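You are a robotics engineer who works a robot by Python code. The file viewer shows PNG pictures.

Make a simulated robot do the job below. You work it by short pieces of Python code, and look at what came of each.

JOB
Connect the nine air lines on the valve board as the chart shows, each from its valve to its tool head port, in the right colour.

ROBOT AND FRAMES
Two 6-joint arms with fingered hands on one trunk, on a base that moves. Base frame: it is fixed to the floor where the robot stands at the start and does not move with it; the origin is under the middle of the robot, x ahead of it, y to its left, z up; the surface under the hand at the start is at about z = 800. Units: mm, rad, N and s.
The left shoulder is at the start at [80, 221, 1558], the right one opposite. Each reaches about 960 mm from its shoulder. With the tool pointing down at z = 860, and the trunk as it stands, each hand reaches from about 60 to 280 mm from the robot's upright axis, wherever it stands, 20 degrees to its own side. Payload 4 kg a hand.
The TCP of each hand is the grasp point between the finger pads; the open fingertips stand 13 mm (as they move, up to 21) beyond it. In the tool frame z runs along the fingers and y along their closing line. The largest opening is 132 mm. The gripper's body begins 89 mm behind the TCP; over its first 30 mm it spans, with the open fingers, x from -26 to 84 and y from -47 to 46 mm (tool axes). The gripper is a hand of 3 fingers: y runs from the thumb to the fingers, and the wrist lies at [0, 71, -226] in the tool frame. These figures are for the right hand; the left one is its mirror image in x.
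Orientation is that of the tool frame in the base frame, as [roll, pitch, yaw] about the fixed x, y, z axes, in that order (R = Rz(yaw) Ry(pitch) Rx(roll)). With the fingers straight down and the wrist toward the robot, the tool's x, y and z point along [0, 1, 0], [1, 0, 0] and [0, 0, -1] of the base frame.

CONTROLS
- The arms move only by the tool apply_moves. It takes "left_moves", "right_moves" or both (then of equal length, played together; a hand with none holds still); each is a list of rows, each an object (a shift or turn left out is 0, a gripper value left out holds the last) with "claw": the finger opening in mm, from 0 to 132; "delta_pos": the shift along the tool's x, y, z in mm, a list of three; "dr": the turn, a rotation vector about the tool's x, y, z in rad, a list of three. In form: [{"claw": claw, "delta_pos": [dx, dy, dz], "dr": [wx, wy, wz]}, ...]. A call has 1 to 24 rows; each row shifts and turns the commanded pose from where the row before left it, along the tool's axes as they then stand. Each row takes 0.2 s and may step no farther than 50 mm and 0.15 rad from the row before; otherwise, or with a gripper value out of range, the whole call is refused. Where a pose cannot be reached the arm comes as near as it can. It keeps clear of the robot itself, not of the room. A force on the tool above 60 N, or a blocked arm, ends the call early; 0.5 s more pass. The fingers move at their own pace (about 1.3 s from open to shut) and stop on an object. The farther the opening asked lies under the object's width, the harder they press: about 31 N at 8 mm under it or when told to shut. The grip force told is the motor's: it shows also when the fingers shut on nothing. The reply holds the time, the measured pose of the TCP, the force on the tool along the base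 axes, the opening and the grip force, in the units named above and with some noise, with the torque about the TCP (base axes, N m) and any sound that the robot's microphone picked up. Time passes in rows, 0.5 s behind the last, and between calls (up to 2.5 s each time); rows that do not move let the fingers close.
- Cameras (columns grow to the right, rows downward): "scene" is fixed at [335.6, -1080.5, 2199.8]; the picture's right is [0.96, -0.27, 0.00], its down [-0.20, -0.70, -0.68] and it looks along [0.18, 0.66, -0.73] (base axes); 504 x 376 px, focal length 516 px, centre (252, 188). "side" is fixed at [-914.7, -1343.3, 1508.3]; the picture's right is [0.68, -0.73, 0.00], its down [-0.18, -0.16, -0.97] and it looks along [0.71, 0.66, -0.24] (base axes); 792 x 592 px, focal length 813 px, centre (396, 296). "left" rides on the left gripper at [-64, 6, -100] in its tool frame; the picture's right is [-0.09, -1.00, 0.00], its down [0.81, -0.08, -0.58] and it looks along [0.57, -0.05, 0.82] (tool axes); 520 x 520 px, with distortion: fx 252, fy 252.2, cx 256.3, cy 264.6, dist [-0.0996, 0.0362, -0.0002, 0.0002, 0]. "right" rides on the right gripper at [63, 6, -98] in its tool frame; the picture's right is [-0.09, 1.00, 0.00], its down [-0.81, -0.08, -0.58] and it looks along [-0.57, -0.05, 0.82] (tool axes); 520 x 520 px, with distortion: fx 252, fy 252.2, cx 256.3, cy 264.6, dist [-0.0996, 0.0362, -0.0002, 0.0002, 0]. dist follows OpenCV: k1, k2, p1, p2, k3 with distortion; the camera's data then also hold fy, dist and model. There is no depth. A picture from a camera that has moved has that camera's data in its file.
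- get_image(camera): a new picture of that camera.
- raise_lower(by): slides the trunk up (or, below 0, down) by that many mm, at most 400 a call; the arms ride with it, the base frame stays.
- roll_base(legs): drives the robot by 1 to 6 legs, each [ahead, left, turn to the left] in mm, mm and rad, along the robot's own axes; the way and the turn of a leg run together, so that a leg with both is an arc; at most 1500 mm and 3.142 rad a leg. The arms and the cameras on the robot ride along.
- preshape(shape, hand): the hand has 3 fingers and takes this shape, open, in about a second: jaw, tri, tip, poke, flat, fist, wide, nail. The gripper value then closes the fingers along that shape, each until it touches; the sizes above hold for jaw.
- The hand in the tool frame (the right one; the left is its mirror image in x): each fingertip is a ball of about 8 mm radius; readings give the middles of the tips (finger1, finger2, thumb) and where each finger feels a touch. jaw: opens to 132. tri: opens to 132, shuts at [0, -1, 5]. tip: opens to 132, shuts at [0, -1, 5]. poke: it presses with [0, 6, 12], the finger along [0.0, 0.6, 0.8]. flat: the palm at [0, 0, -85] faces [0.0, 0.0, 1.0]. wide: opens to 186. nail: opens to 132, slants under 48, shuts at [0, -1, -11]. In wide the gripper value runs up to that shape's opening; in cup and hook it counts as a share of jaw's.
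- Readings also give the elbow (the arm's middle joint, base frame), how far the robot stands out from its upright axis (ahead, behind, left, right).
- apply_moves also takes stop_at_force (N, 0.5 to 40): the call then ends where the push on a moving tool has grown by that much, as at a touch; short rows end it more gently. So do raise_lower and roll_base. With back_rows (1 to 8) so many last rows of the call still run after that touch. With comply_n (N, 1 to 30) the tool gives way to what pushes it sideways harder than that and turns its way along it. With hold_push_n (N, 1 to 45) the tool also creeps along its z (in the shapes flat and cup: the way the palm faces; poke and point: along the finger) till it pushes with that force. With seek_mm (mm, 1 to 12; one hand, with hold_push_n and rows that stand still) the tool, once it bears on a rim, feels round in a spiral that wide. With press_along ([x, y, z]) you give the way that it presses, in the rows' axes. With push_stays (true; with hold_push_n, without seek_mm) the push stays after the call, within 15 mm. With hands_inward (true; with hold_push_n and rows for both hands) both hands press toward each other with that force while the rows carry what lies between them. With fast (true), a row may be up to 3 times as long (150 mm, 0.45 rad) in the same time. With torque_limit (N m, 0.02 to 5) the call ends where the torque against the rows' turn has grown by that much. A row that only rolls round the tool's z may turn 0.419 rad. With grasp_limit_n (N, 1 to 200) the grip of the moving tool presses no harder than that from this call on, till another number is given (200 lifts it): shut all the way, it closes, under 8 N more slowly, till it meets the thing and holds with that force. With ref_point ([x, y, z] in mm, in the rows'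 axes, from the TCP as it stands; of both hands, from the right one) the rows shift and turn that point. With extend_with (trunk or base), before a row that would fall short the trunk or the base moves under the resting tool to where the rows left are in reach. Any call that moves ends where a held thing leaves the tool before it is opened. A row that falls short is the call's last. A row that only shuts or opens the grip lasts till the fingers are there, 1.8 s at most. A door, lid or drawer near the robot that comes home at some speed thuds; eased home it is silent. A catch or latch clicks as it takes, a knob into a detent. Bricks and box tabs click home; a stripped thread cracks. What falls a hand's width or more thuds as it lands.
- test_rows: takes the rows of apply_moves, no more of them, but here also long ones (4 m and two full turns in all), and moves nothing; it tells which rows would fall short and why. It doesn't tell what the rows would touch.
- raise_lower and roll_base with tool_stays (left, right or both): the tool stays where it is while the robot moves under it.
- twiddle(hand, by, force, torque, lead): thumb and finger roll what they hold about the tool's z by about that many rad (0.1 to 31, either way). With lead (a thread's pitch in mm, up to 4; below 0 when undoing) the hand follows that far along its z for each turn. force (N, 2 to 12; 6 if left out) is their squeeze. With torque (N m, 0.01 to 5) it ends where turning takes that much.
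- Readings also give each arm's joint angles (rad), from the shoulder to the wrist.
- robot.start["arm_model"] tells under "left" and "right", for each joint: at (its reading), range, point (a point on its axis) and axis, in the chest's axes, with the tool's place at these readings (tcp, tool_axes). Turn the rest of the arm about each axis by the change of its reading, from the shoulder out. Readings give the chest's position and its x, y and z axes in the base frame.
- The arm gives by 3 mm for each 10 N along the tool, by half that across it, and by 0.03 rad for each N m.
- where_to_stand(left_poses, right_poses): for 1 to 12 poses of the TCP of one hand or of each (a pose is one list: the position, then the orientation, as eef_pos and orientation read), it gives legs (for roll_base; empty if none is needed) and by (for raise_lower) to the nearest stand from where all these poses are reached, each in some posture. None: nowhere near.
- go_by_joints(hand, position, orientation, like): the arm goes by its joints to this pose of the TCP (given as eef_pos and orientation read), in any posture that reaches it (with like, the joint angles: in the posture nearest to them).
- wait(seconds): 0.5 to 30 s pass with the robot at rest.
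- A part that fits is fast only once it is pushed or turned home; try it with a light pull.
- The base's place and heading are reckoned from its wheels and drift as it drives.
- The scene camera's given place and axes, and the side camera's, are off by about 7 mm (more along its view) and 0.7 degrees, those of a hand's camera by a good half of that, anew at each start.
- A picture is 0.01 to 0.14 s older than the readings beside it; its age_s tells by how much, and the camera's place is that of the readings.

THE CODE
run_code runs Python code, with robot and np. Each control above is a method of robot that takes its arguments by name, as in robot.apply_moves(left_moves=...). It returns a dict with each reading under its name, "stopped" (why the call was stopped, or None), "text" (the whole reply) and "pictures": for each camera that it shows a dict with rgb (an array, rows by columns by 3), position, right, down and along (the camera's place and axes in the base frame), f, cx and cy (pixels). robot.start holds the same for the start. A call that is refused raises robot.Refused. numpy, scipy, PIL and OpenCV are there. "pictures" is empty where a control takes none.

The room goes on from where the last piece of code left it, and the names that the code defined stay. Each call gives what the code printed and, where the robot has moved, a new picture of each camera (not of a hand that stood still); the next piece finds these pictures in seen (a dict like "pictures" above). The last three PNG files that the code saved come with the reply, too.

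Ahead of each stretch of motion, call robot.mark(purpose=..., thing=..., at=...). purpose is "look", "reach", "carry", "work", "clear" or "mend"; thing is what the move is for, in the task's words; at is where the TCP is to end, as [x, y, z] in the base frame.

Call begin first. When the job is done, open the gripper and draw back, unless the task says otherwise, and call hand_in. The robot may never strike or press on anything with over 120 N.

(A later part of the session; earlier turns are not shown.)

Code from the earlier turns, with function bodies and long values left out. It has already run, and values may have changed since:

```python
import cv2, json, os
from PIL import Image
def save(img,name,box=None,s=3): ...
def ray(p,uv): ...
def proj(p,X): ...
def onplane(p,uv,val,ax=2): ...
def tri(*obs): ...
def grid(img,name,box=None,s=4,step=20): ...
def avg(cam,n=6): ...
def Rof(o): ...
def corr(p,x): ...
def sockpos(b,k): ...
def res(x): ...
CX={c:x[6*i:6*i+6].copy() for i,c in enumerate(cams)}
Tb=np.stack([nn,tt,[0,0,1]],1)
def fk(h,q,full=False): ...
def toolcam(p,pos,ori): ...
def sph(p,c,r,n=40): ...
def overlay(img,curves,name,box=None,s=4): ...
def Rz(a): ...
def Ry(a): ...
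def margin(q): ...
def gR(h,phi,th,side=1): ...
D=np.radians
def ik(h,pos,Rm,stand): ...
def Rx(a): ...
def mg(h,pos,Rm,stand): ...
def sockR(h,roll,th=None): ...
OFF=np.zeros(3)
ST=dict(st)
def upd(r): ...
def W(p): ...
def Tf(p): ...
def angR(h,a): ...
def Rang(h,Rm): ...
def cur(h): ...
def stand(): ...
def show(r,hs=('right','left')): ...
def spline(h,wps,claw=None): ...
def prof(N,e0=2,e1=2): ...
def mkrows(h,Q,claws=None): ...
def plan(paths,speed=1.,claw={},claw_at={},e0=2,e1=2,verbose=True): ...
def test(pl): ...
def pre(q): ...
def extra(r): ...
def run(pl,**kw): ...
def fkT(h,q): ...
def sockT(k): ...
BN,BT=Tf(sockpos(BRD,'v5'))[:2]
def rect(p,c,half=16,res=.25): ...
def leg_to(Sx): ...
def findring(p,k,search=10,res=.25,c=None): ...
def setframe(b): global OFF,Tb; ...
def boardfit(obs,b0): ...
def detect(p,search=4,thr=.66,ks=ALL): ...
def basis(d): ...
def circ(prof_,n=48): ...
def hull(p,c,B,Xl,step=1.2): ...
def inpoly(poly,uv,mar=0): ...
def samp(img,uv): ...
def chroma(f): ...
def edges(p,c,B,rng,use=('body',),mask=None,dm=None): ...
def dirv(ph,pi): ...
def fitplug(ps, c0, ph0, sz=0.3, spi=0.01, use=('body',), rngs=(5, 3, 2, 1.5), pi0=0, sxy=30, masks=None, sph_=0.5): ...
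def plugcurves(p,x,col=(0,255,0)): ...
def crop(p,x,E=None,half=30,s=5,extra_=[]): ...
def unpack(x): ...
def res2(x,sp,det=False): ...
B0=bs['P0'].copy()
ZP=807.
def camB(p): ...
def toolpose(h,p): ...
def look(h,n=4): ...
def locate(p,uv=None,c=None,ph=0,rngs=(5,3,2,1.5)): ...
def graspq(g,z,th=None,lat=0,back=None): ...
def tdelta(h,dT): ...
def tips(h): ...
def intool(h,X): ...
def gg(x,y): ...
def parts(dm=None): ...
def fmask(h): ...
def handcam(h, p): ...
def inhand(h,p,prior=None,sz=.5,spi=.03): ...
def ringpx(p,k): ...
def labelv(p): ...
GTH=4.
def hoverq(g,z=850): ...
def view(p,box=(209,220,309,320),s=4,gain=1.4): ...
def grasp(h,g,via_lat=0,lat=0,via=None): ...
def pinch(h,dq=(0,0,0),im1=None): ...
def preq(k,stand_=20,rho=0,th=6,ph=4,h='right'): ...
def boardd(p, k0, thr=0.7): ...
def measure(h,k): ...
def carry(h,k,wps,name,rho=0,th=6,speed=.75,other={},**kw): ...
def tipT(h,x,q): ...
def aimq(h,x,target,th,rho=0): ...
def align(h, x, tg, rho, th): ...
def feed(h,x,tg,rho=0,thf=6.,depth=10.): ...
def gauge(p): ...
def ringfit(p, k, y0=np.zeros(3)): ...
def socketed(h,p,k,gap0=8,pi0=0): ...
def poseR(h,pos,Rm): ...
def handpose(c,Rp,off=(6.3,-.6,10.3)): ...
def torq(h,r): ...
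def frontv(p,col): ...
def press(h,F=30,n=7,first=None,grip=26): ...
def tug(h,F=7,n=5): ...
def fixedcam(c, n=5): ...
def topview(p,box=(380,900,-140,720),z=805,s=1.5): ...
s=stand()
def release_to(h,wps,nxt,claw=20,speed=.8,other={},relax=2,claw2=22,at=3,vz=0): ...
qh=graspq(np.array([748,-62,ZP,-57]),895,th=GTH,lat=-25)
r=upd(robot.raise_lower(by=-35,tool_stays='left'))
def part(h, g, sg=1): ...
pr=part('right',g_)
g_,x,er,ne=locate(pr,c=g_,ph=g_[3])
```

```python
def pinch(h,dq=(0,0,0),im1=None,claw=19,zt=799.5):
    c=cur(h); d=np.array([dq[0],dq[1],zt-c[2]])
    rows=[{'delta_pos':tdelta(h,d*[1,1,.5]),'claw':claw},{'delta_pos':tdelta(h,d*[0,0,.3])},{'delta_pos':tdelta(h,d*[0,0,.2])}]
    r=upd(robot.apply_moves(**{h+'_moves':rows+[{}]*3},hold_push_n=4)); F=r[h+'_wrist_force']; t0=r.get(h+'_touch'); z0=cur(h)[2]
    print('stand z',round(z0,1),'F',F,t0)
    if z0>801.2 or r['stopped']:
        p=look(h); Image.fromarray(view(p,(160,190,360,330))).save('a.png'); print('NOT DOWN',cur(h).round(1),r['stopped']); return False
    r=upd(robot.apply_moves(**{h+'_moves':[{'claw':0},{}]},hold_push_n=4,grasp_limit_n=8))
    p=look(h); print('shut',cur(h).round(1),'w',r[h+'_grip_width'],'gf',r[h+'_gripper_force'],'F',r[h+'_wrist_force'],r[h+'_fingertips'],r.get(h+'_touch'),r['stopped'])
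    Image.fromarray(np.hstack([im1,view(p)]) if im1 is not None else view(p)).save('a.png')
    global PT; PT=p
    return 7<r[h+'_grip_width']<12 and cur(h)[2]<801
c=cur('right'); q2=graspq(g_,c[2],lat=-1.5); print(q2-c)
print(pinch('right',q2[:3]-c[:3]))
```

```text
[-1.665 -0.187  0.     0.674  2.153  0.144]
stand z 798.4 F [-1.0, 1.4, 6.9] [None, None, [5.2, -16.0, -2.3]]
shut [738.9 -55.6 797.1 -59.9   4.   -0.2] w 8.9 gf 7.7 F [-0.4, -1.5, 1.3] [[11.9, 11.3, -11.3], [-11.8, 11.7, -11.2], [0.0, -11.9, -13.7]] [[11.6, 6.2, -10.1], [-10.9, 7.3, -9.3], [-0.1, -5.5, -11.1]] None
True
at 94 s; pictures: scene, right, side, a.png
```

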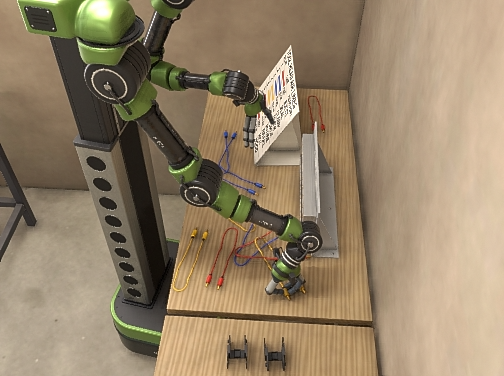

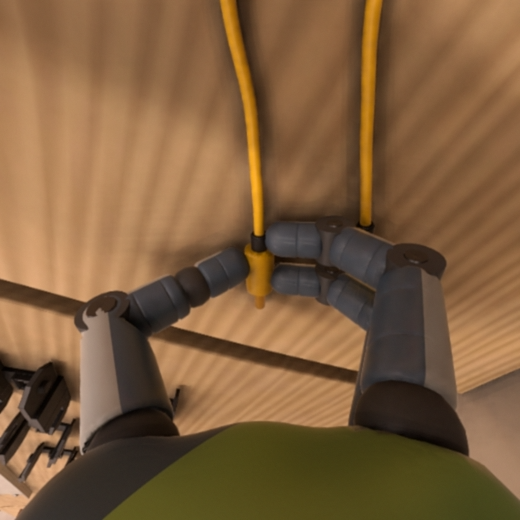

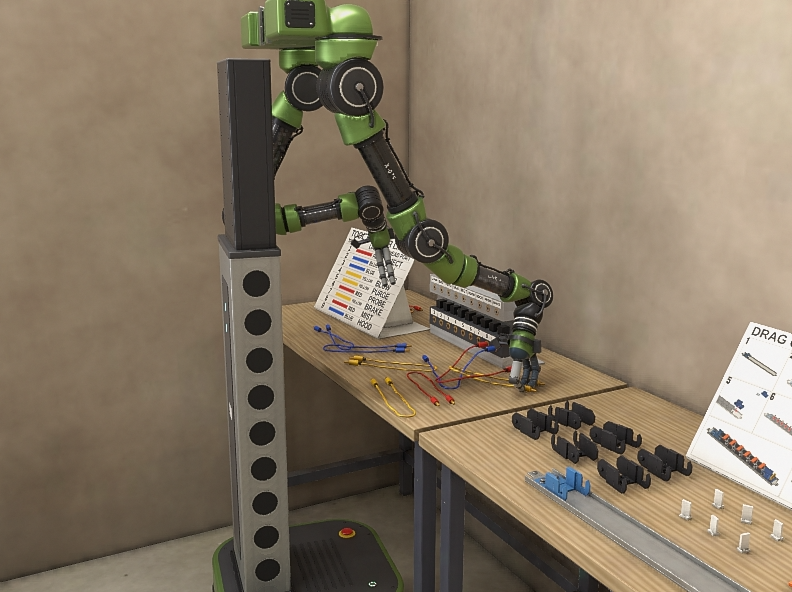

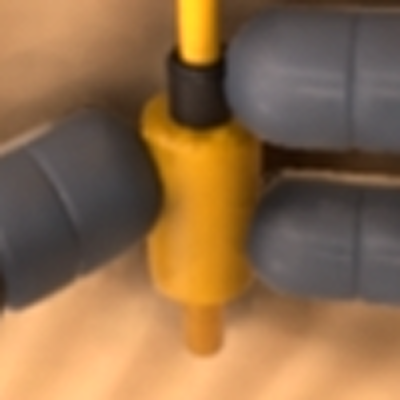

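```python
def measure(h,k):
    p=look(h); sg=1 if h=='right' else -1
    x,er,qc,pts=inhand(h,p,prior=np.array([7.,-1*sg,8.5,D(-4*sg),D(-2)]),sz=.15,spi=.02)
    y,dd=boardd(p,k); c=cur(h); tip=tipT(h,x,c); tg=sockT(k)+y
    print('pose',c.round(1),'plug in hand',x[:3].round(1),np.degrees(x[3:]).round(1),round(er,2),len(pts),'board',y.round(1),{k:float(v) for k,v in dd.items()},'tip-socket',(tip-tg).round(1))
    ring=proj(p,np.array([W(tg+[0,9.5*np.cos(a),9.5*np.sin(a)]) for a in np.linspace(0,6.29,30)]))
    Image.fromarray(np.hstack([view(PT,(215,215,305,375),4,1.3),overlay(np.clip(p['rgb']*1.3,0,255).astype(np.uint8),plugcurves(qc,x)+pts+[(ring,(0,255,255))],None,(200,215,320,375),4)])).save('a.png')
    return x,tg,p
def carry(h,k,wps,name,rho=0,th=3,speed=.75,other={},grip=12,**kw):
    c=cur(h); q=preq(k,rho=rho,th=th,h=h)
    robot.mark(purpose='carry',thing=name,at=W(q[:3]+[37,0,0]).tolist())
    r=run(plan({h:[c+[0,0,20,0,0,0]]+list(wps)+[q],**other},speed=speed,e0=4,e1=3,**kw),grasp_limit_n=grip); print('w',r[h+'_grip_width'],'gf',r[h+'_gripper_force'],'F',r[h+'_wrist_force'],r['stopped'])
    return measure(h,k) if not r['stopped'] else None
M=carry('right','v7',[np.r_[720,-20,862,-42,4,4],np.r_[695,80,882,-15,4,4],np.r_[703,180,866,2,3,0]],'yellow air line plug to valve 7',speed=.65)
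```

```text
right rows 18 margins [0.25, 0.2, 0.16, 0.15, 0.15, 0.16, 0.17, 0.17, 0.18, 0.18, 0.19, 0.21, 0.21, 0.22, 0.24, 0.27, 0.3, 0.32]
  > right_touch: [[11.0, 4.6, -9.5], [-10.8, 6.1, -8.2], [0.5, -6.3, -10.7]]
  > right joints allow a turn about the tool's z of: [4.189, -1.745]
w 8.2 gf 12.3 F [0.5, -0.4, -1.0] None
pose [727.6 210.6 843.9   4.    3.2  -0.1] plug in hand [ 6.2 -0.6  8.5] [-3.5 -1.2] 0.22 61 board [0.5 0.6 0.7] {'v6': 0.87, 'v7': 0.87} tip-socket [-21.6  -2.    3. ]
at 99 s; pictures: scene, right, side, a.png
```

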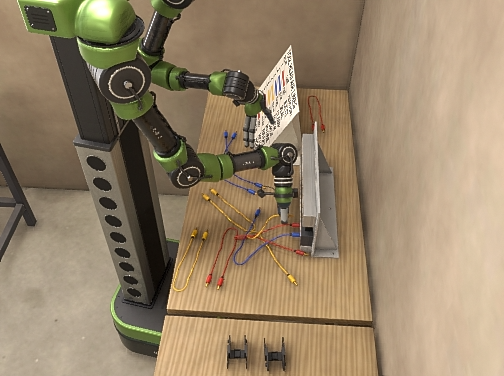

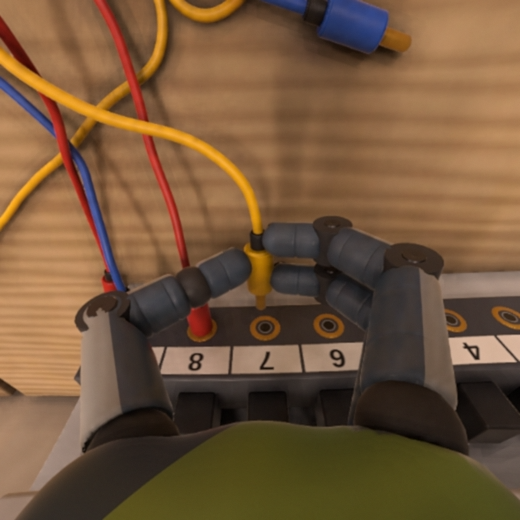

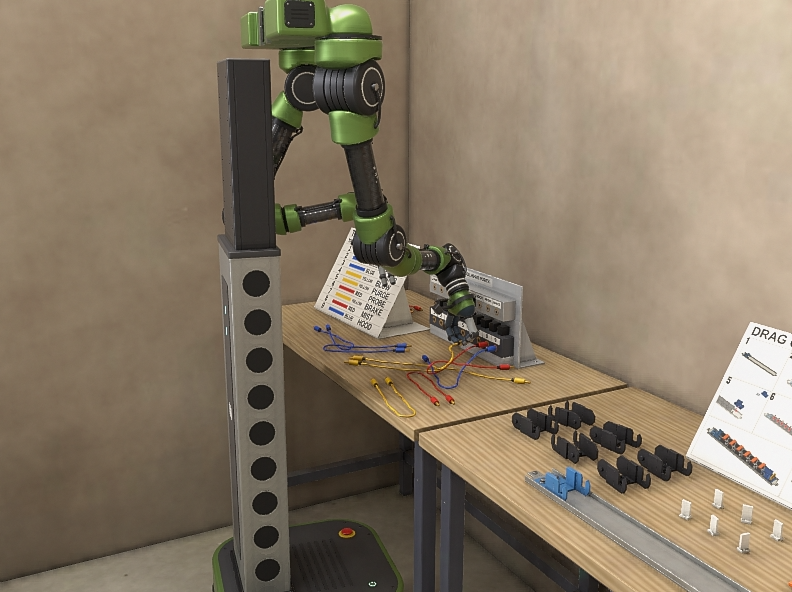

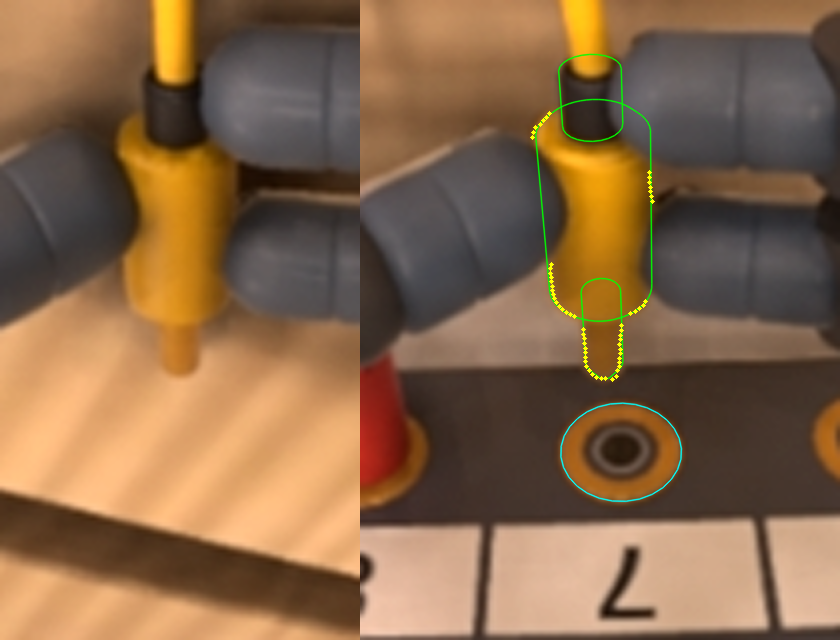

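```python
def feed(h,x,tg,rho=0,thf=6.,depth=11.,grip=16,dz=0):
    tg=tg+[0,0,dz]; c=cur(h); th1=float(np.clip(-np.degrees(x[4]),2,6)); q1=align(h,x,tg+[-4,0,0],rho,th1)
    x2=x.copy(); x2[4]=-D(thf); x2[2]+=(x2[4]-x[4])*(x[0]-2); qf=align(h,x2,tg+[depth,0,0],rho,thf)
    Q=[c+(q1-c)*np.array([a]+[b]*5) for a,b in((.2,.35),(.48,.75),(.76,1),(1,1))]
    Q+=[q1+[d_,0,0,0,0,0] for d_ in(2.5,5,8,11)]; qa=Q[-1]; Q+=[qa+(qf-qa)*a for a in(.5,1)]
    robot.mark(purpose='work',thing='air line plug into its socket',at=W(qf[:3]+[5,0,0]).tolist())
    r=upd(robot.apply_moves(**{h+'_moves':mkrows(h,Q)},stop_at_force=11,grasp_limit_n=grip)); F=Tb.T@np.array(r[h+'_wrist_force']); p=look(h)
    print('fed',cur(h).round(1),'aim',qf.round(1),'F',F.round(1),torq(h,r),'w',r[h+'_grip_width'],'gf',r[h+'_gripper_force'],r.get(h+'_touch'),r['stopped'])
    return r,p
r,p=feed('right',M[0],M[1]); print(labelv(p)); Image.fromarray(np.hstack([view(q_,(219,220,299,330),5,1.5) for q_ in(M[2],p)])).save('a.png')
```

```text
fed [756.7 212.5 839.7   3.6   5.7  -0.1] aim [760.5 212.9 842.    3.5   6.   -0.4] F [-5.9  0.  -0.7] [ 0.   -0.01  0.03] w 7.6 gf 15.9 [[9.9, 4.7, -7.0], [-10.4, 6.0, -8.5], [-0.5, -5.7, -11.2]] None
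315.17534911961144
at 102 s; pictures: scene, right, side, a.png
```

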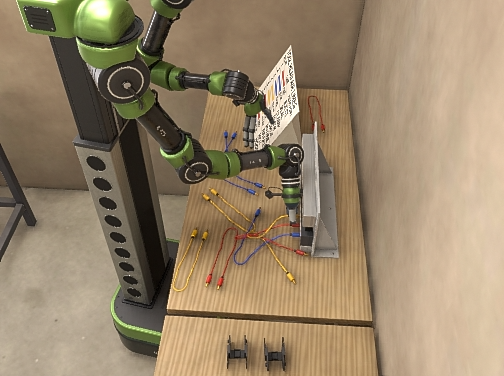

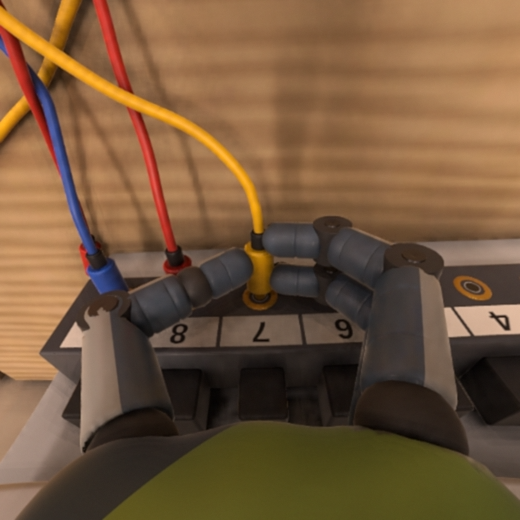

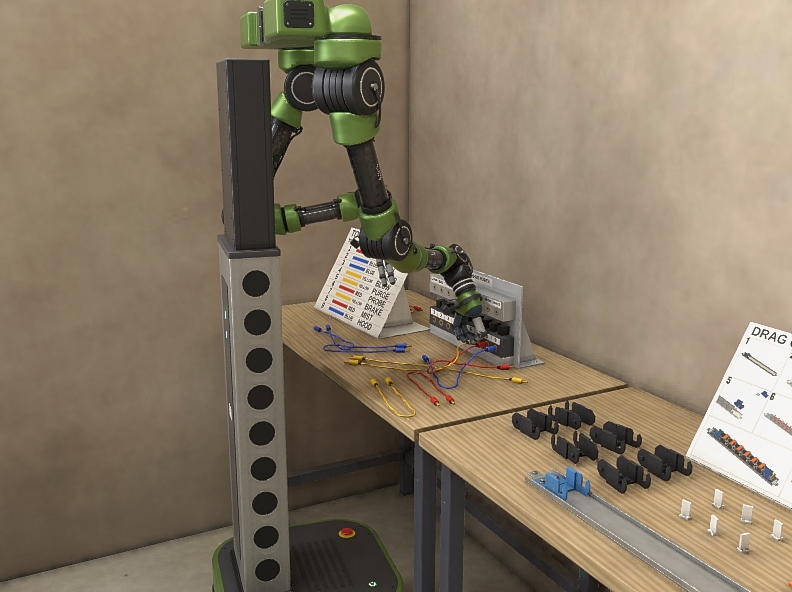

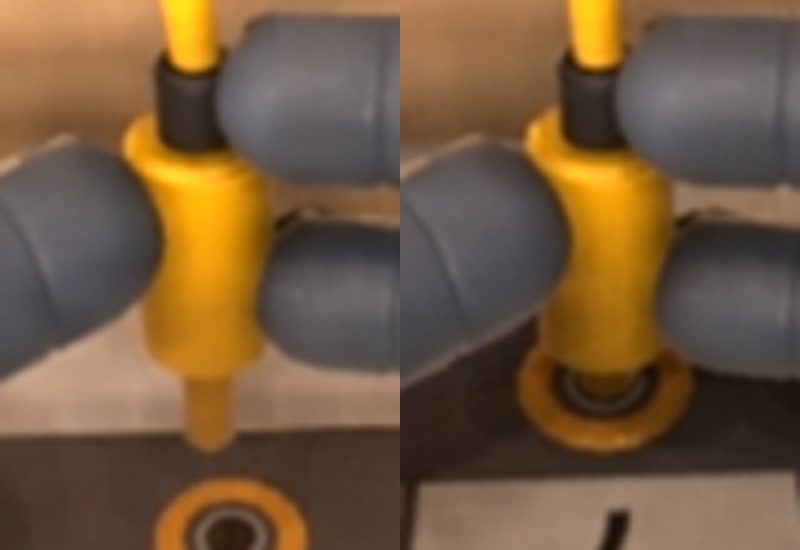

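```python
def heard(r): return [l for l in r['text'].split('\n') if 'heard' in l]
def press(h,F=30,n=6,first=None,grip=22):
    rows=[dict(first or {},claw=0)]+[{}]*n
    r=upd(robot.apply_moves(**{h+'_moves':rows},hold_push_n=F,press_along=tdelta(h,[1,0,0]),grasp_limit_n=grip))
    p=look(h); print('pressed',cur(h).round(1),'F',(Tb.T@np.array(r[h+'_wrist_force'])).round(1),torq(h,r),'w',r[h+'_grip_width'],'gf',r[h+'_gripper_force'],r.get(h+'_touch'),r['stopped'],heard(r),'label',round(labelv(p),1))
    return r,p
def tug(h,pull=7.,k=1.65):
    F0=-(Tb.T@np.array(ST[h+'_wrist_force']))[0]; d=(F0+pull)/k; c0=cur(h)
    r=upd(robot.apply_moves(**{h+'_moves':[{'delta_pos':tdelta(h,[-d*a,0,0])} for a in(.3,.35,.22,.13)]+[{}]}))
    p=look(h); print('tug',round(d,1),cur(h).round(1),'moved',(cur(h)-c0)[0].round(1),'F',(Tb.T@np.array(r[h+'_wrist_force'])).round(1),'w',r[h+'_grip_width'],'gf',r[h+'_gripper_force'],r['stopped'],heard(r),'label',round(labelv(p),1))
    return r,p
def home(h,p0,F=30):
    r,p1=press(h,F); ims=[p0,p1]
    if heard(r): r,p2=tug(h); ims.append(p2)
    Image.fromarray(np.hstack([view(q_,(219,220,299,330),4,1.5) for q_ in ims])).save('a.png'); return r
r=home('right',p)
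```

```text
Traceback (most recent call last):
  File "code63", line 17, in <module>
    r=home('right',p)
  File "code63", line 14, in home
    r,p1=press(h,F); ims=[p0,p1]
         ~~~~~^^^^^
  File "code63", line 6, in press
    p=look(h); print('pressed',cur(h).round(1),'F',(Tb.T@np.array(r[h+'_wrist_force'])).round(1),torq(h,r),'w',r[h+'_grip_width'],'gf',r[h+'_gripper_force'],r.get(h+'_touch'),r['stopped'],heard(r),'label',round(labelv(p),1))
                                                                                                                                                                                                                   ~~~~~~^^^
  File "code43", line 4, in labelv
    g=p['rgb'][300:335,248:272].astype(float).mean((1,2)); d=np.gradient(g); i=d.argmax(); w=np.clip(d[i-2:i+3],0,None); return 300+i-2+(w@np.arange(5))/w.sum()
                                                                                                                                         ~^~~~~~~~~~~~~
ValueError: matmul: Input operand 1 has a mismatch in its core dimension 0, with gufunc signature (n?,k),(k,m?)->(n?,m?) (size 5 is different from 3)
at 103 s; pictures: scene, right, side
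```

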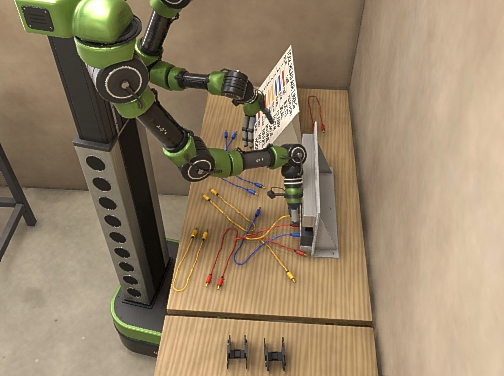

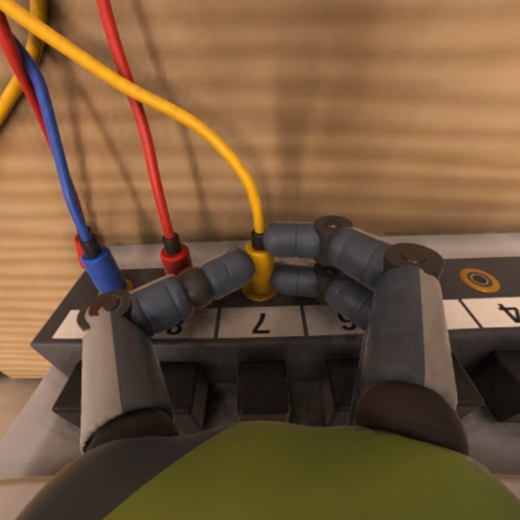

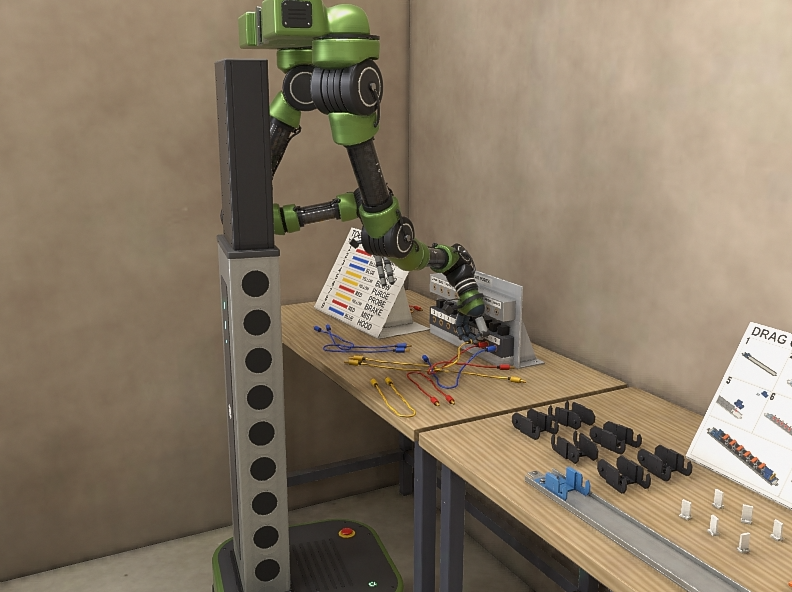

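```python
def labelv(p):
    g=p['rgb'][298:330,246:274].astype(float).mean((1,2)); d=np.gradient(g); i=2+d[2:-2].argmax(); w=np.clip(d[i-2:i+3],0,None); return 298+i-2+(w@np.arange(5))/w.sum()
print(heard(ST),ST['right_wrist_force'],torq('right',ST),ST['right_gripper_force'],ST.get('right_touch'))
r=upd(robot.wait(seconds=.5)); print(r['right_wrist_force'],heard(r)); p1=look('right'); print(labelv(p1),cur('right'))
```

```text
['heard: snap'] [-21.6, 8.1, 1.1] [-0.01 -0.04  0.1 ] 22.0 [[8.9, 5.1, -6.1], [-10.4, 7.1, -10.1], [0.3, -5.2, -11.4]]
[-21.9, 8.5, 1.9] []
306.607 [762.56  212.321 841.019   3.817   5.171  -0.38 ]
at 104 s; pictures: scene, side
```

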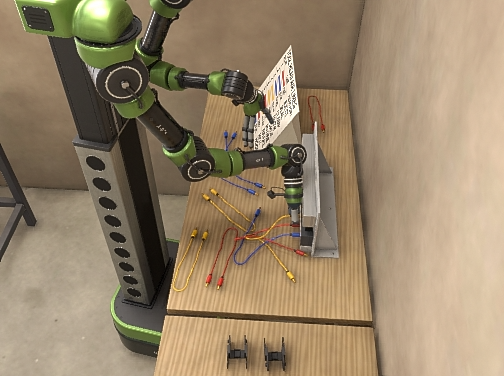

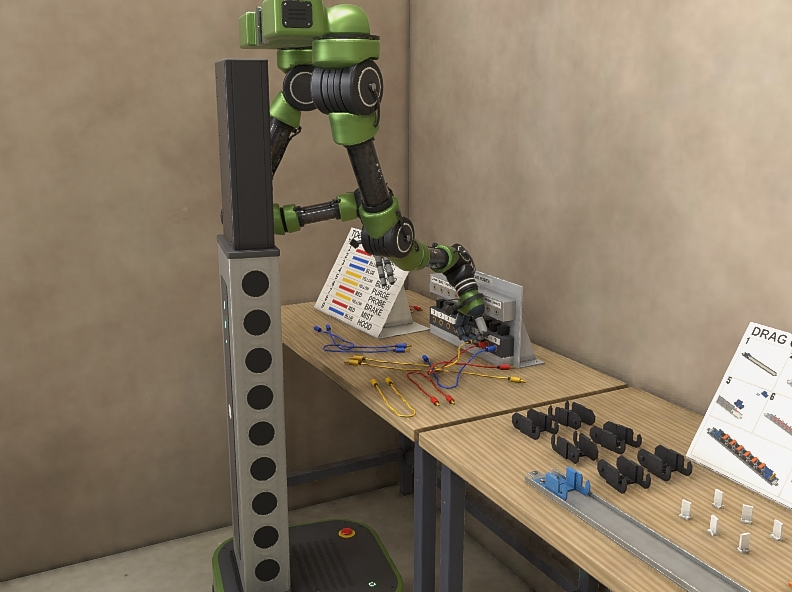

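```python
r,p2=tug('right'); F=Tb.T@np.array(r['right_wrist_force'])
im=np.hstack([view(q_,(219,220,299,330),4,1.5) for q_ in(p1,p2)]); Image.fromarray(im).save('a.png')
s=stand(); s2=(s[0],s[1],s[2],s[3]+38)
for z,rho in((798,0),(803,0),(820,4),(850,12),(850,6)): q=hoverq((537,-37,-102),z)+[0,0,0,0,0,rho]; print(z,rho,round(mg('right',q[:3],angR('right',q[3:]),s2),2))
q=preq('v6',-17); print(mg('right',q[:3],angR('right',q[3:]),s2),ik('right',q[:3],angR('right',q[3:]),s2))
```

```text
tug 18.5 [759.8 214.4 844.2   3.6   6.1  -0.2] moved -2.8 F [ 3.2 -0.6  2.8] w 7.2 gf 5.2 None [] label 307.4
798 0 0.12
803 0 0.1
820 4 0.11
850 12 0.16
850 6 0.05
0.35979554368955935 [array([-0.758,  0.439,  0.   ,  0.71 , -0.645, -1.483, -0.849]), array([-0.758,  0.439,  0.   ,  0.71 ,  2.496,  1.483,  2.293])]
at 105 s; pictures: scene, right, side, a.png
```

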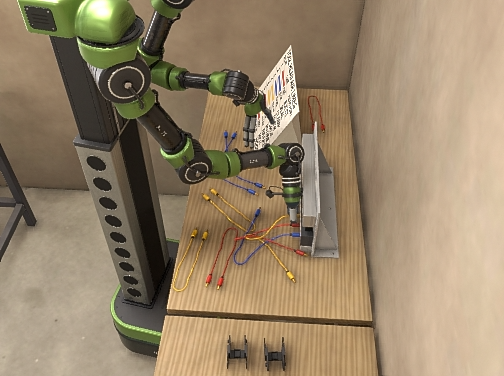

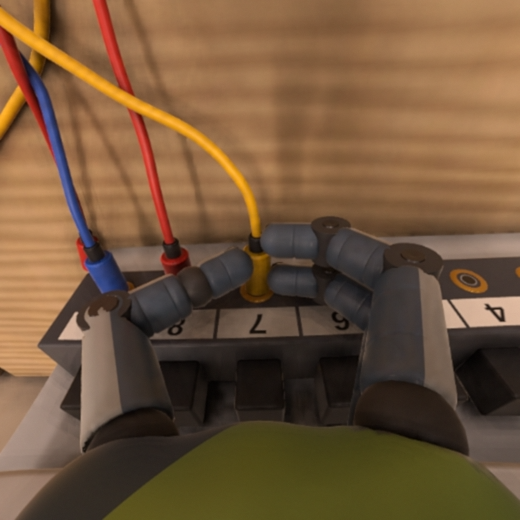

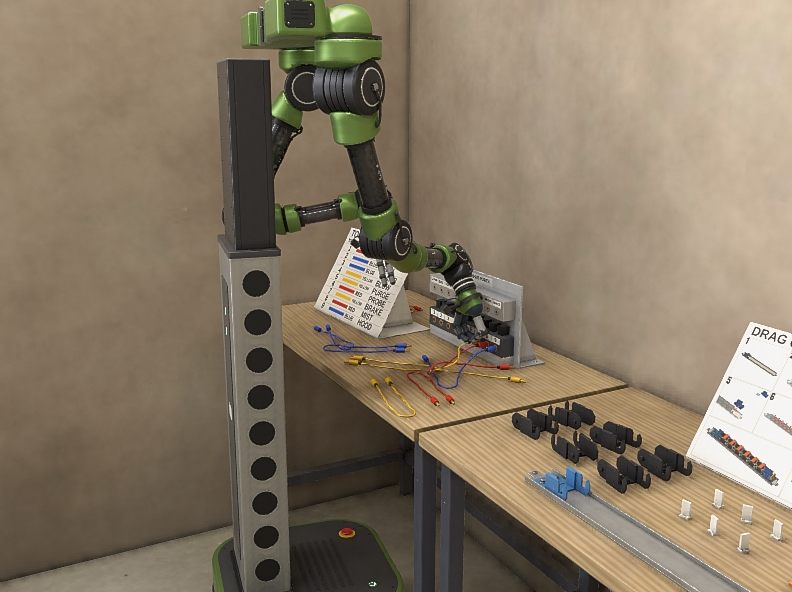

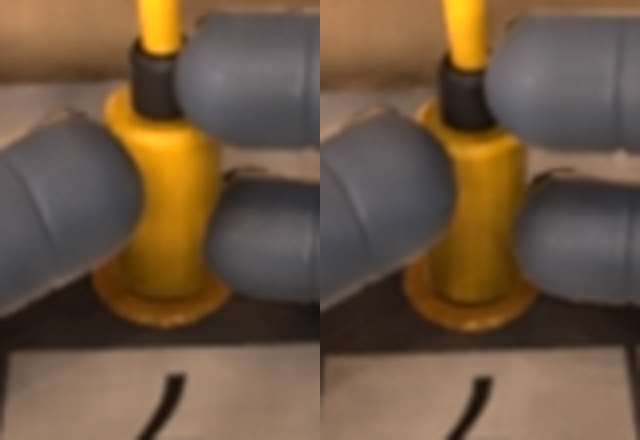

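```python
robot.mark(purpose='clear',thing='yellow air line plug',at=W([750,213,890]).tolist())
r=upd(robot.apply_moves(right_moves=[{'claw':20},{'delta_pos':tdelta('right',[-3,0,6])},{'delta_pos':tdelta('right',[-6,0,6]),'claw':22}]))
r=upd(robot.raise_lower(by=38,tool_stays='left')); extra(r); look('right',1)
qh=hoverq((537,-37,-102),848)+[0,0,0,0,0,12]
robot.mark(purpose='reach',thing='red air line plug',at=W(qh[:3]).tolist())
r=run(plan({'right':[np.r_[650,100,880,-45,5,12],qh]},speed=.85,e0=2,e1=3)); show(r,['right']); pr=look('right')
g_,x,er,ne=locate(pr,c=(537,-37),ph=-102,rngs=(8,5,3,2,1.5)); print(g_,er,ne)
overlay(pr['rgb'],plugcurves(pr,x),'a.png',(130,100,430,330),2.5);
```

```text
right rows 18 margins [0.32, 0.29, 0.25, 0.22, 0.2, 0.18, 0.17, 0.15, 0.13, 0.12, 0.12, 0.12, 0.12, 0.13, 0.14, 0.15, 0.16, 0.16]
  > right joints allow a turn about the tool's z of: [1.571, -2.793]
t 113.2 stopped: None
  right [ 539.1  -27.8  846.3 -102.1    3.8   12.1] F [0.088 0.35  0.1  ] w 21.8 gf 0.0 [[11.6, 19.4, -11.0], [-12.2, 18.8, -10.5], [0.0, -19.2, -12.1]] q [0.096, -0.311, 0.0, 1.669, -0.08, -1.841, -0.028]
[ 537.699  -39.611  807.    -101.116] 0.1207989885550124 72
at 113 s; pictures: scene, right, side, a.png
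```

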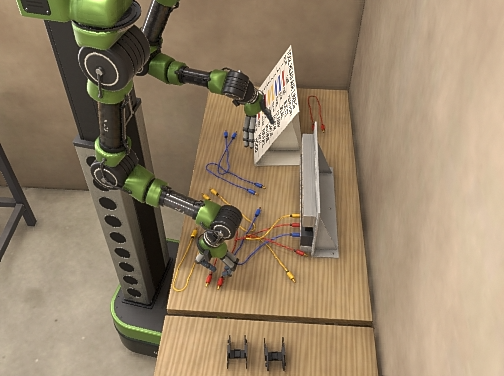

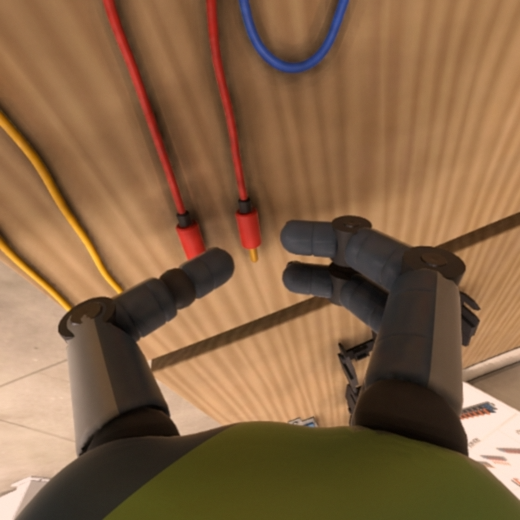

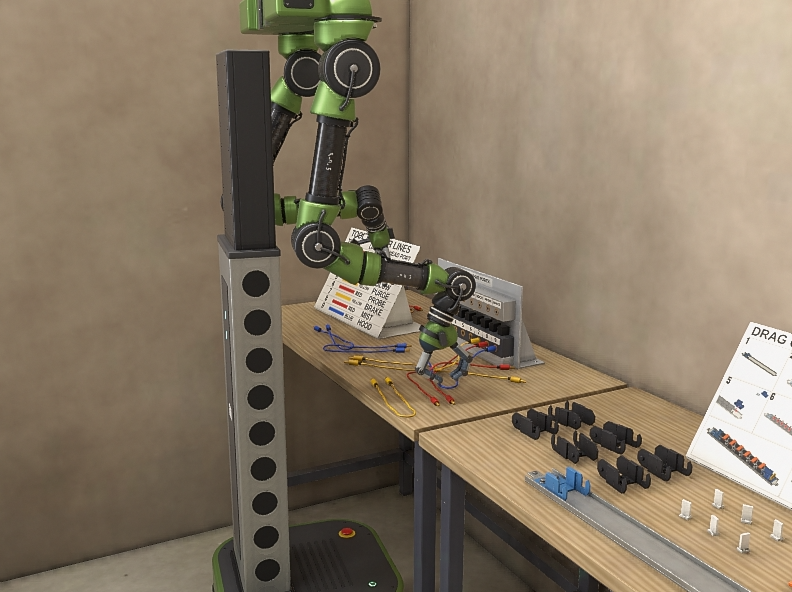

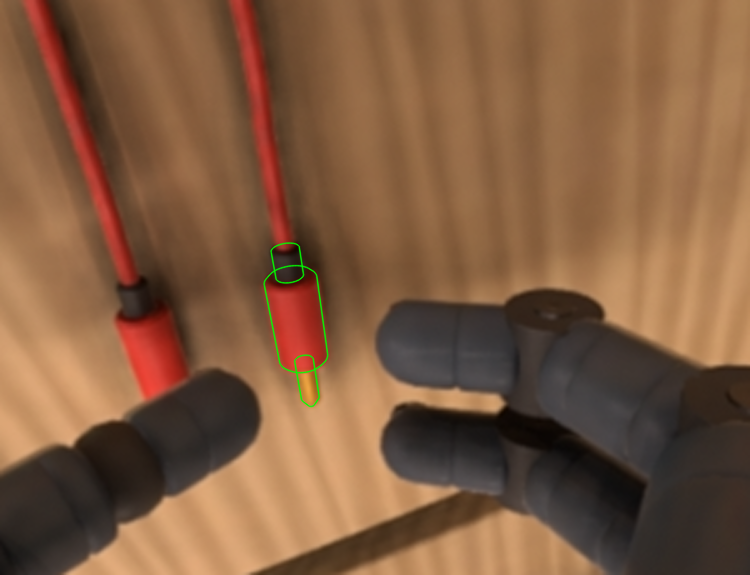

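```python
def grasp(h,g,via_lat=0,lat=0,via_rho=0,claw=19,zd=806):
    q=graspq(g,zd,th=GTH,lat=lat); w=graspq(g,824,th=GTH,lat=via_lat+lat)+[0,0,0,0,0,via_rho]
    r=run(plan({h:[w,q]},speed=.45,e0=1,e1=2,verbose=False))
    p=look(h); g2,x,er,ne=locate(p,c=g,ph=g[3],rngs=(5,3,2,1.5)); c=cur(h); q2=graspq(g2,c[2],lat=lat); dq=q2[:3]-c[:3]
    F=Tb.T@np.array(r[h+'_wrist_force']); print('down',c.round(1),'plug',g2.round(1),round(er,2),ne,'fix',dq.round(1),'F',F.round(1),r.get(h+'_touch'))
    im1=crop(p,x,half=50,s=4,extra_=tips(h))
    if r['stopped'] or np.abs(dq).max()>4 or abs(g2[3]-c[3]-360*round((g2[3]-c[3])/360))>6 or F[2]>3:
        Image.fromarray(im1).save('a.png'); print('CHECK'); return False
    return pinch(h,dq,im1,claw=claw)
_run=run
def run(pl,**kw):
    N=len(next(iter(pl.values()))[1]); k=int(np.ceil(N/24)); n=int(np.ceil(N/k))
    for i in range(0,N,n):
        r=upd(robot.apply_moves(**{h+'_moves':pl[h][1][i:i+n] for h in pl},**kw))
        bad=[l for l in r['text'].split('\n') if any(s in l for s in('short','stopped','heard','reach'))]
        if bad: print('  >>',bad)
        if r['stopped'] or 'short' in r['text']: r['stopped']=r['stopped'] or 'short'; break
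    return r
ok=grasp('right',g_,via_rho=5,lat=.5); print(ok)
```

```text
down [ 538.3  -31.4  807.5 -101.     4.2    0.1] plug [ 537.1  -38.8  807.  -101.1] 0.4 88 fix [ 0.6 -0.4  0. ] F [-0.1  0.2  0.4] None
stand z 798.4 F [0.4, -0.8, 7.3] [None, None, [5.4, -15.7, -3.1]]
shut [ 538.2  -32.8  798.5 -100.9    4.2    0.1] w 8.2 gf 8.1 F [-0.9, 0.9, 2.9] [[12.3, 11.9, -11.0], [-13.0, 11.8, -9.9], [0.3, -13.2, -11.8]] [[10.8, 6.3, -9.0], [-11.6, 5.8, -9.0], [2.1, -7.9, -6.7]] None
True
at 117 s; pictures: scene, right, side, a.png
```

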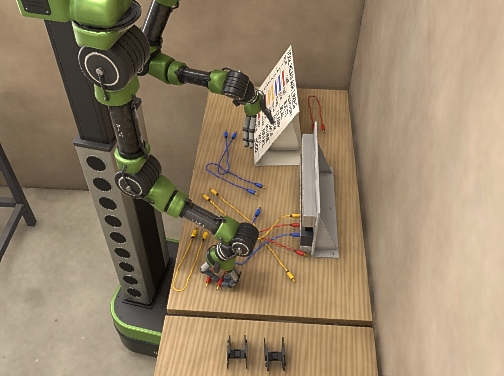

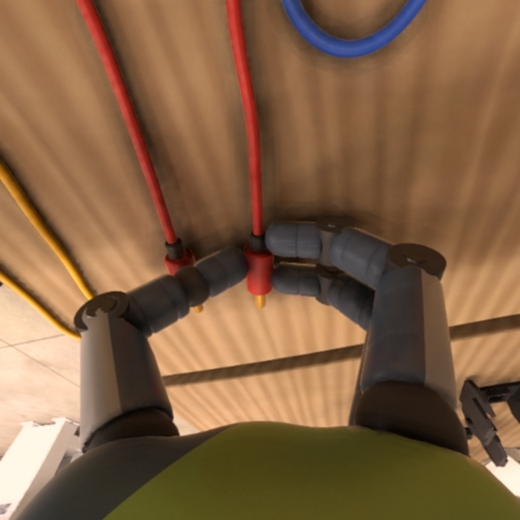

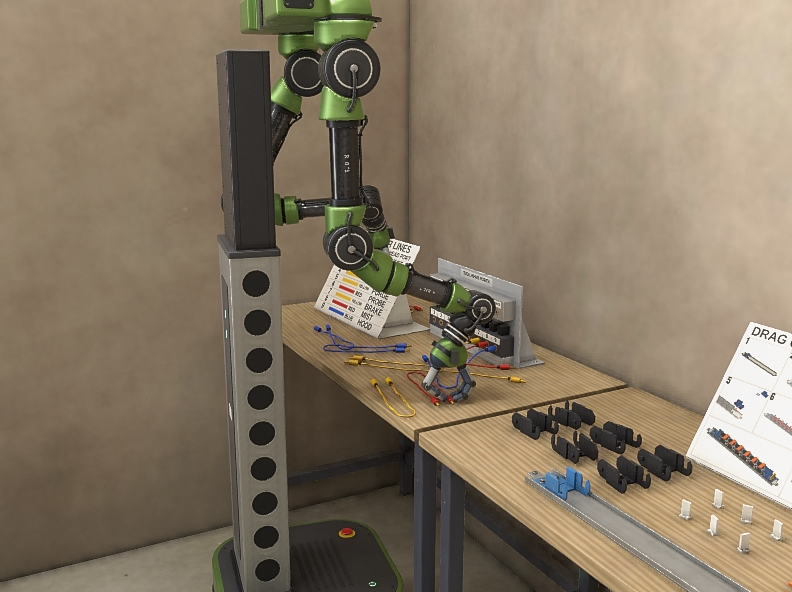

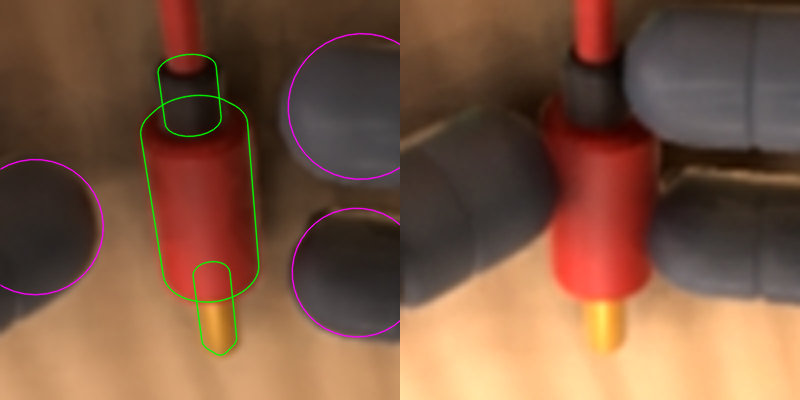

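```python
def carry(h,k,wps,name,rho=0,th=3,speed=.75,other={},grip=12,lift=(0,0,20,0,0,0),**kw):
    c=cur(h); q=preq(k,rho=rho,th=th,h=h)
    robot.mark(purpose='carry',thing=name,at=W(q[:3]+[37,0,0]).tolist())
    r=run(plan({h:[c+np.array(lift)]+list(wps)+[q],**other},speed=speed,e0=4,e1=3,**kw),grasp_limit_n=grip); print('w',r[h+'_grip_width'],'gf',r[h+'_gripper_force'],'F',r[h+'_wrist_force'],r['stopped'])
    return measure(h,k) if not r['stopped'] else None
M=carry('right','v6',[np.r_[575,25,862,-75,4,12],np.r_[640,160,885,-30,4,8],np.r_[702,240,864,0,3,2]],'red air line plug to valve 6',speed=.8,lift=(0,0,20,2,0,4))
```

```text
right rows 21 margins [0.11, 0.12, 0.12, 0.13, 0.14, 0.14, 0.13, 0.12, 0.11, 0.09, 0.09, 0.08, 0.09, 0.1, 0.12, 0.16, 0.2, 0.26, 0.32, 0.39, 0.42]
w 7.8 gf 12.0 F [-0.9, -0.9, 0.1] None
pose [729.4 250.9 838.    3.6   3.   -0.2] plug in hand [ 6.4 -0.3  8.5] [-4.5 -3.1] 0.16 63 board [-0.4  1.  -0.4] {'v5': 0.88, 'v6': 0.88} tip-socket [-18.5  -2.5  -2.8]
at 123 s; pictures: scene, right, side, a.png
```

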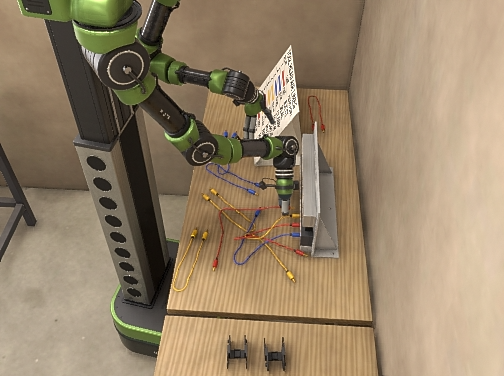

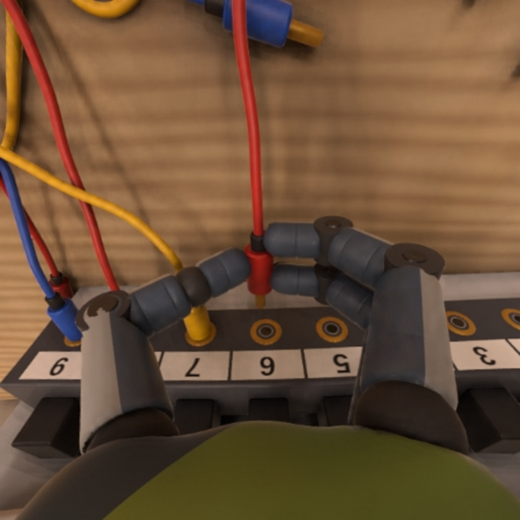

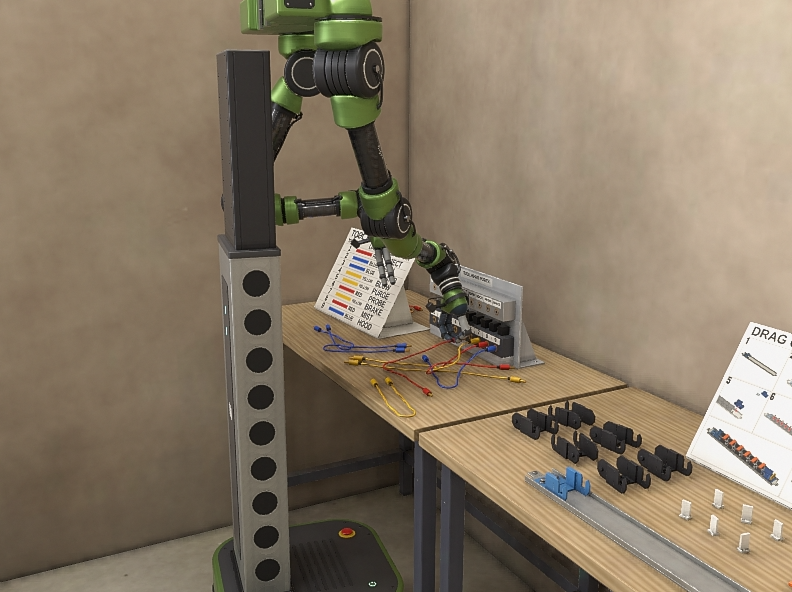

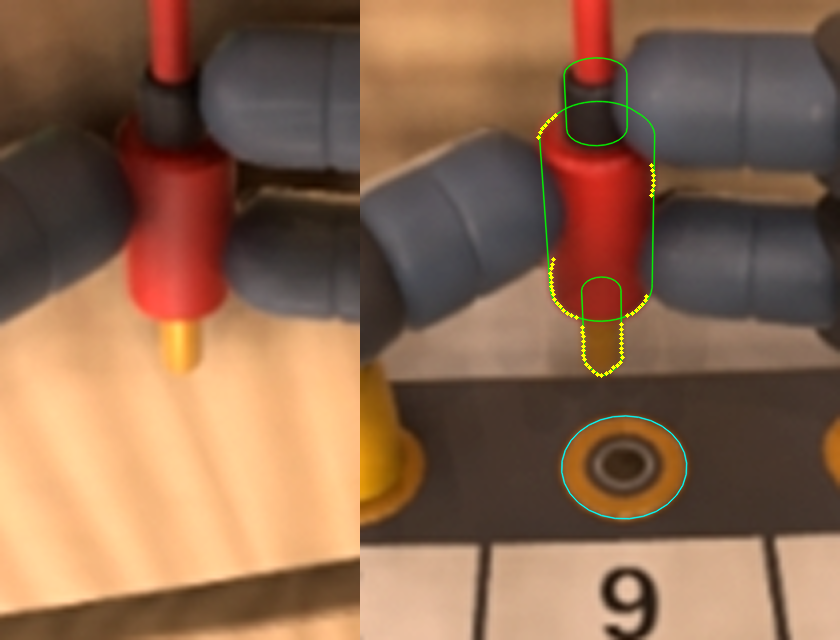

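```python
def tug(h,pull=7.,k=1.65):
    F0=-(Tb.T@np.array(ST[h+'_wrist_force']))[0]; d=(F0+pull)/k; c0=cur(h)
    r=upd(robot.apply_moves(**{h+'_moves':[{'delta_pos':tdelta(h,[-d*a,0,-2*a])} for a in(.3,.35,.22,.13)]+[{}]}))
    p=look(h); print('tug',round(d,1),cur(h).round(1),'moved',(cur(h)-c0)[0].round(1),'F',(Tb.T@np.array(r[h+'_wrist_force'])).round(1),'w',r[h+'_grip_width'],'gf',r[h+'_gripper_force'],r['stopped'],heard(r),'label',round(labelv(p),1))
    return r,p
def plug_in(h,M,rho=0,thf=6.,F=30,dz=0):
    r,p=feed(h,M[0],M[1],rho=rho,thf=thf,dz=dz); Ft=Tb.T@np.array(r[h+'_wrist_force']); adv=cur(h)[0]-(M[1][0]-M[0][0]-28.6)
    print('depth',round(adv,1),'label',round(labelv(p),1),heard(r))
    if r['stopped'] or Ft[0]<-9.5 or np.abs(Ft[1:]).max()>4 or adv<5.5 or r[h+'_grip_width']<6.6:
        Image.fromarray(np.hstack([view(q_,(219,220,299,330),5,1.5) for q_ in(M[2],p)])).save('a.png'); print('CHECK'); return r
    return home(h,p,F)
r=plug_in('right',M)
```

```text
fed [758.  253.7 842.6   4.4   5.4  -0.5] aim [759.4 252.9 840.7   4.4   6.   -0.5] F [-4.2 -0.7 -0.6] [ 0.04 -0.02  0.03] w 8.2 gf 15.9 [[10.7, 6.1, -9.5], [-11.2, 5.8, -9.6], [0.6, -6.1, -10.8]] None
depth 10.5 label 313.1 []
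pressed [765.6 252.3 839.3   4.7   5.3  -0.8] F [-29.2  -1.3   3.2] [ 0.03 -0.32  0.12] w 7.7 gf 22.0 [[8.8, 6.5, -10.3], [-11.6, 7.4, -9.7], [-0.2, -4.7, -11.5]] None ['heard: snap'] label 303.4
tug 21.9 [762.1 253.3 842.9   4.4   6.   -0.3] moved -3.5 F [ 9.3 -2.9 -0.1] w 7.1 gf 6.2 None [] label 306.3
at 129 s; pictures: scene, right, side, a.png
```

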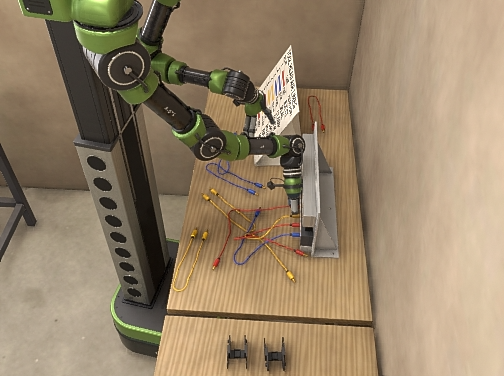

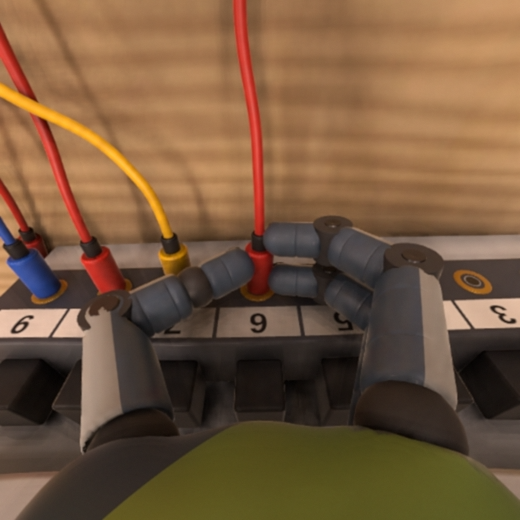

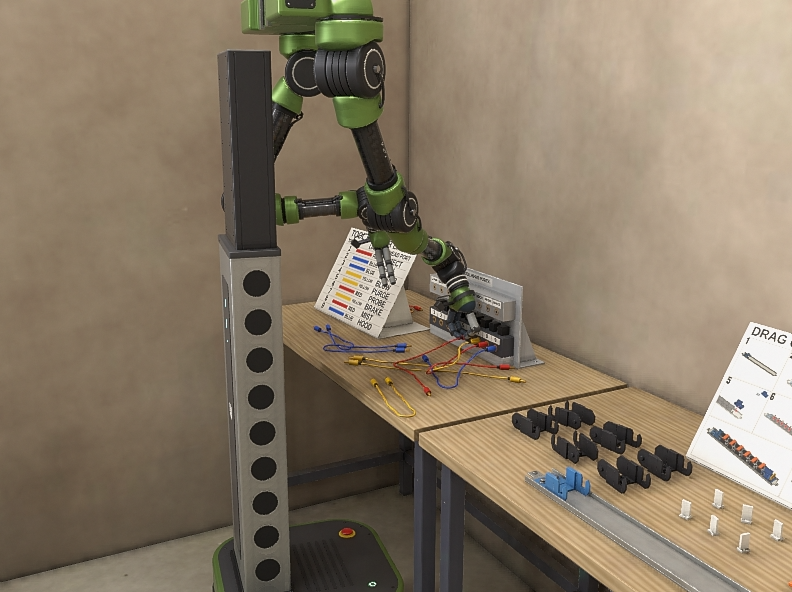

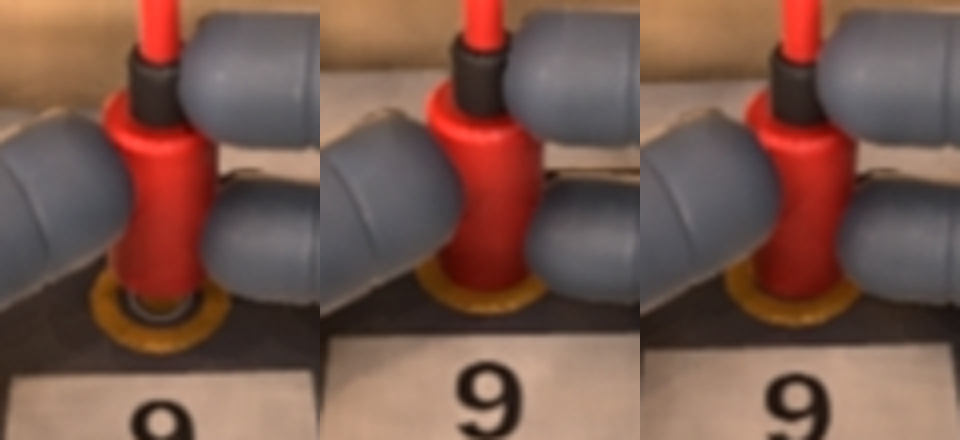

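```python
r=release_to('right',[np.r_[600,200,890,40,5,0],hoverq((429,146,78),878)],'yellow air line plug',relax=5,speed=.9); 
r=upd(robot.raise_lower(by=-32,tool_stays='left')); show(r,['right']); pr=look('right')
g_,x,er,ne=locate(pr,c=(429,146),ph=78,rngs=(8,5,3,2,1.5)); print(g_,er,ne)
overlay(pr['rgb'],plugcurves(pr,x),'a.png',(130,100,430,330),2);
```

```text
right rows 14 margins [0.46, 0.38, 0.37, 0.4, 0.45, 0.5, 0.56, 0.63, 0.69, 0.63, 0.54, 0.48, 0.45, 0.43]
t 134.6 stopped: None
  right [428.6 139.  845.1  78.1   4.2  -0.1] F [ 0.18  -1.103 -0.2  ] w 22.1 gf 0.1 [[12.4, 18.5, -10.3], [-11.5, 19.3, -11.8], [0.7, -20.2, -11.7]] q [-1.419, -0.709, 0.0, 1.937, -0.754, -1.182, -1.379]
[428.164 145.881 807.     79.778] 0.4282419636757607 76
at 135 s; pictures: scene, right, side, a.png
```

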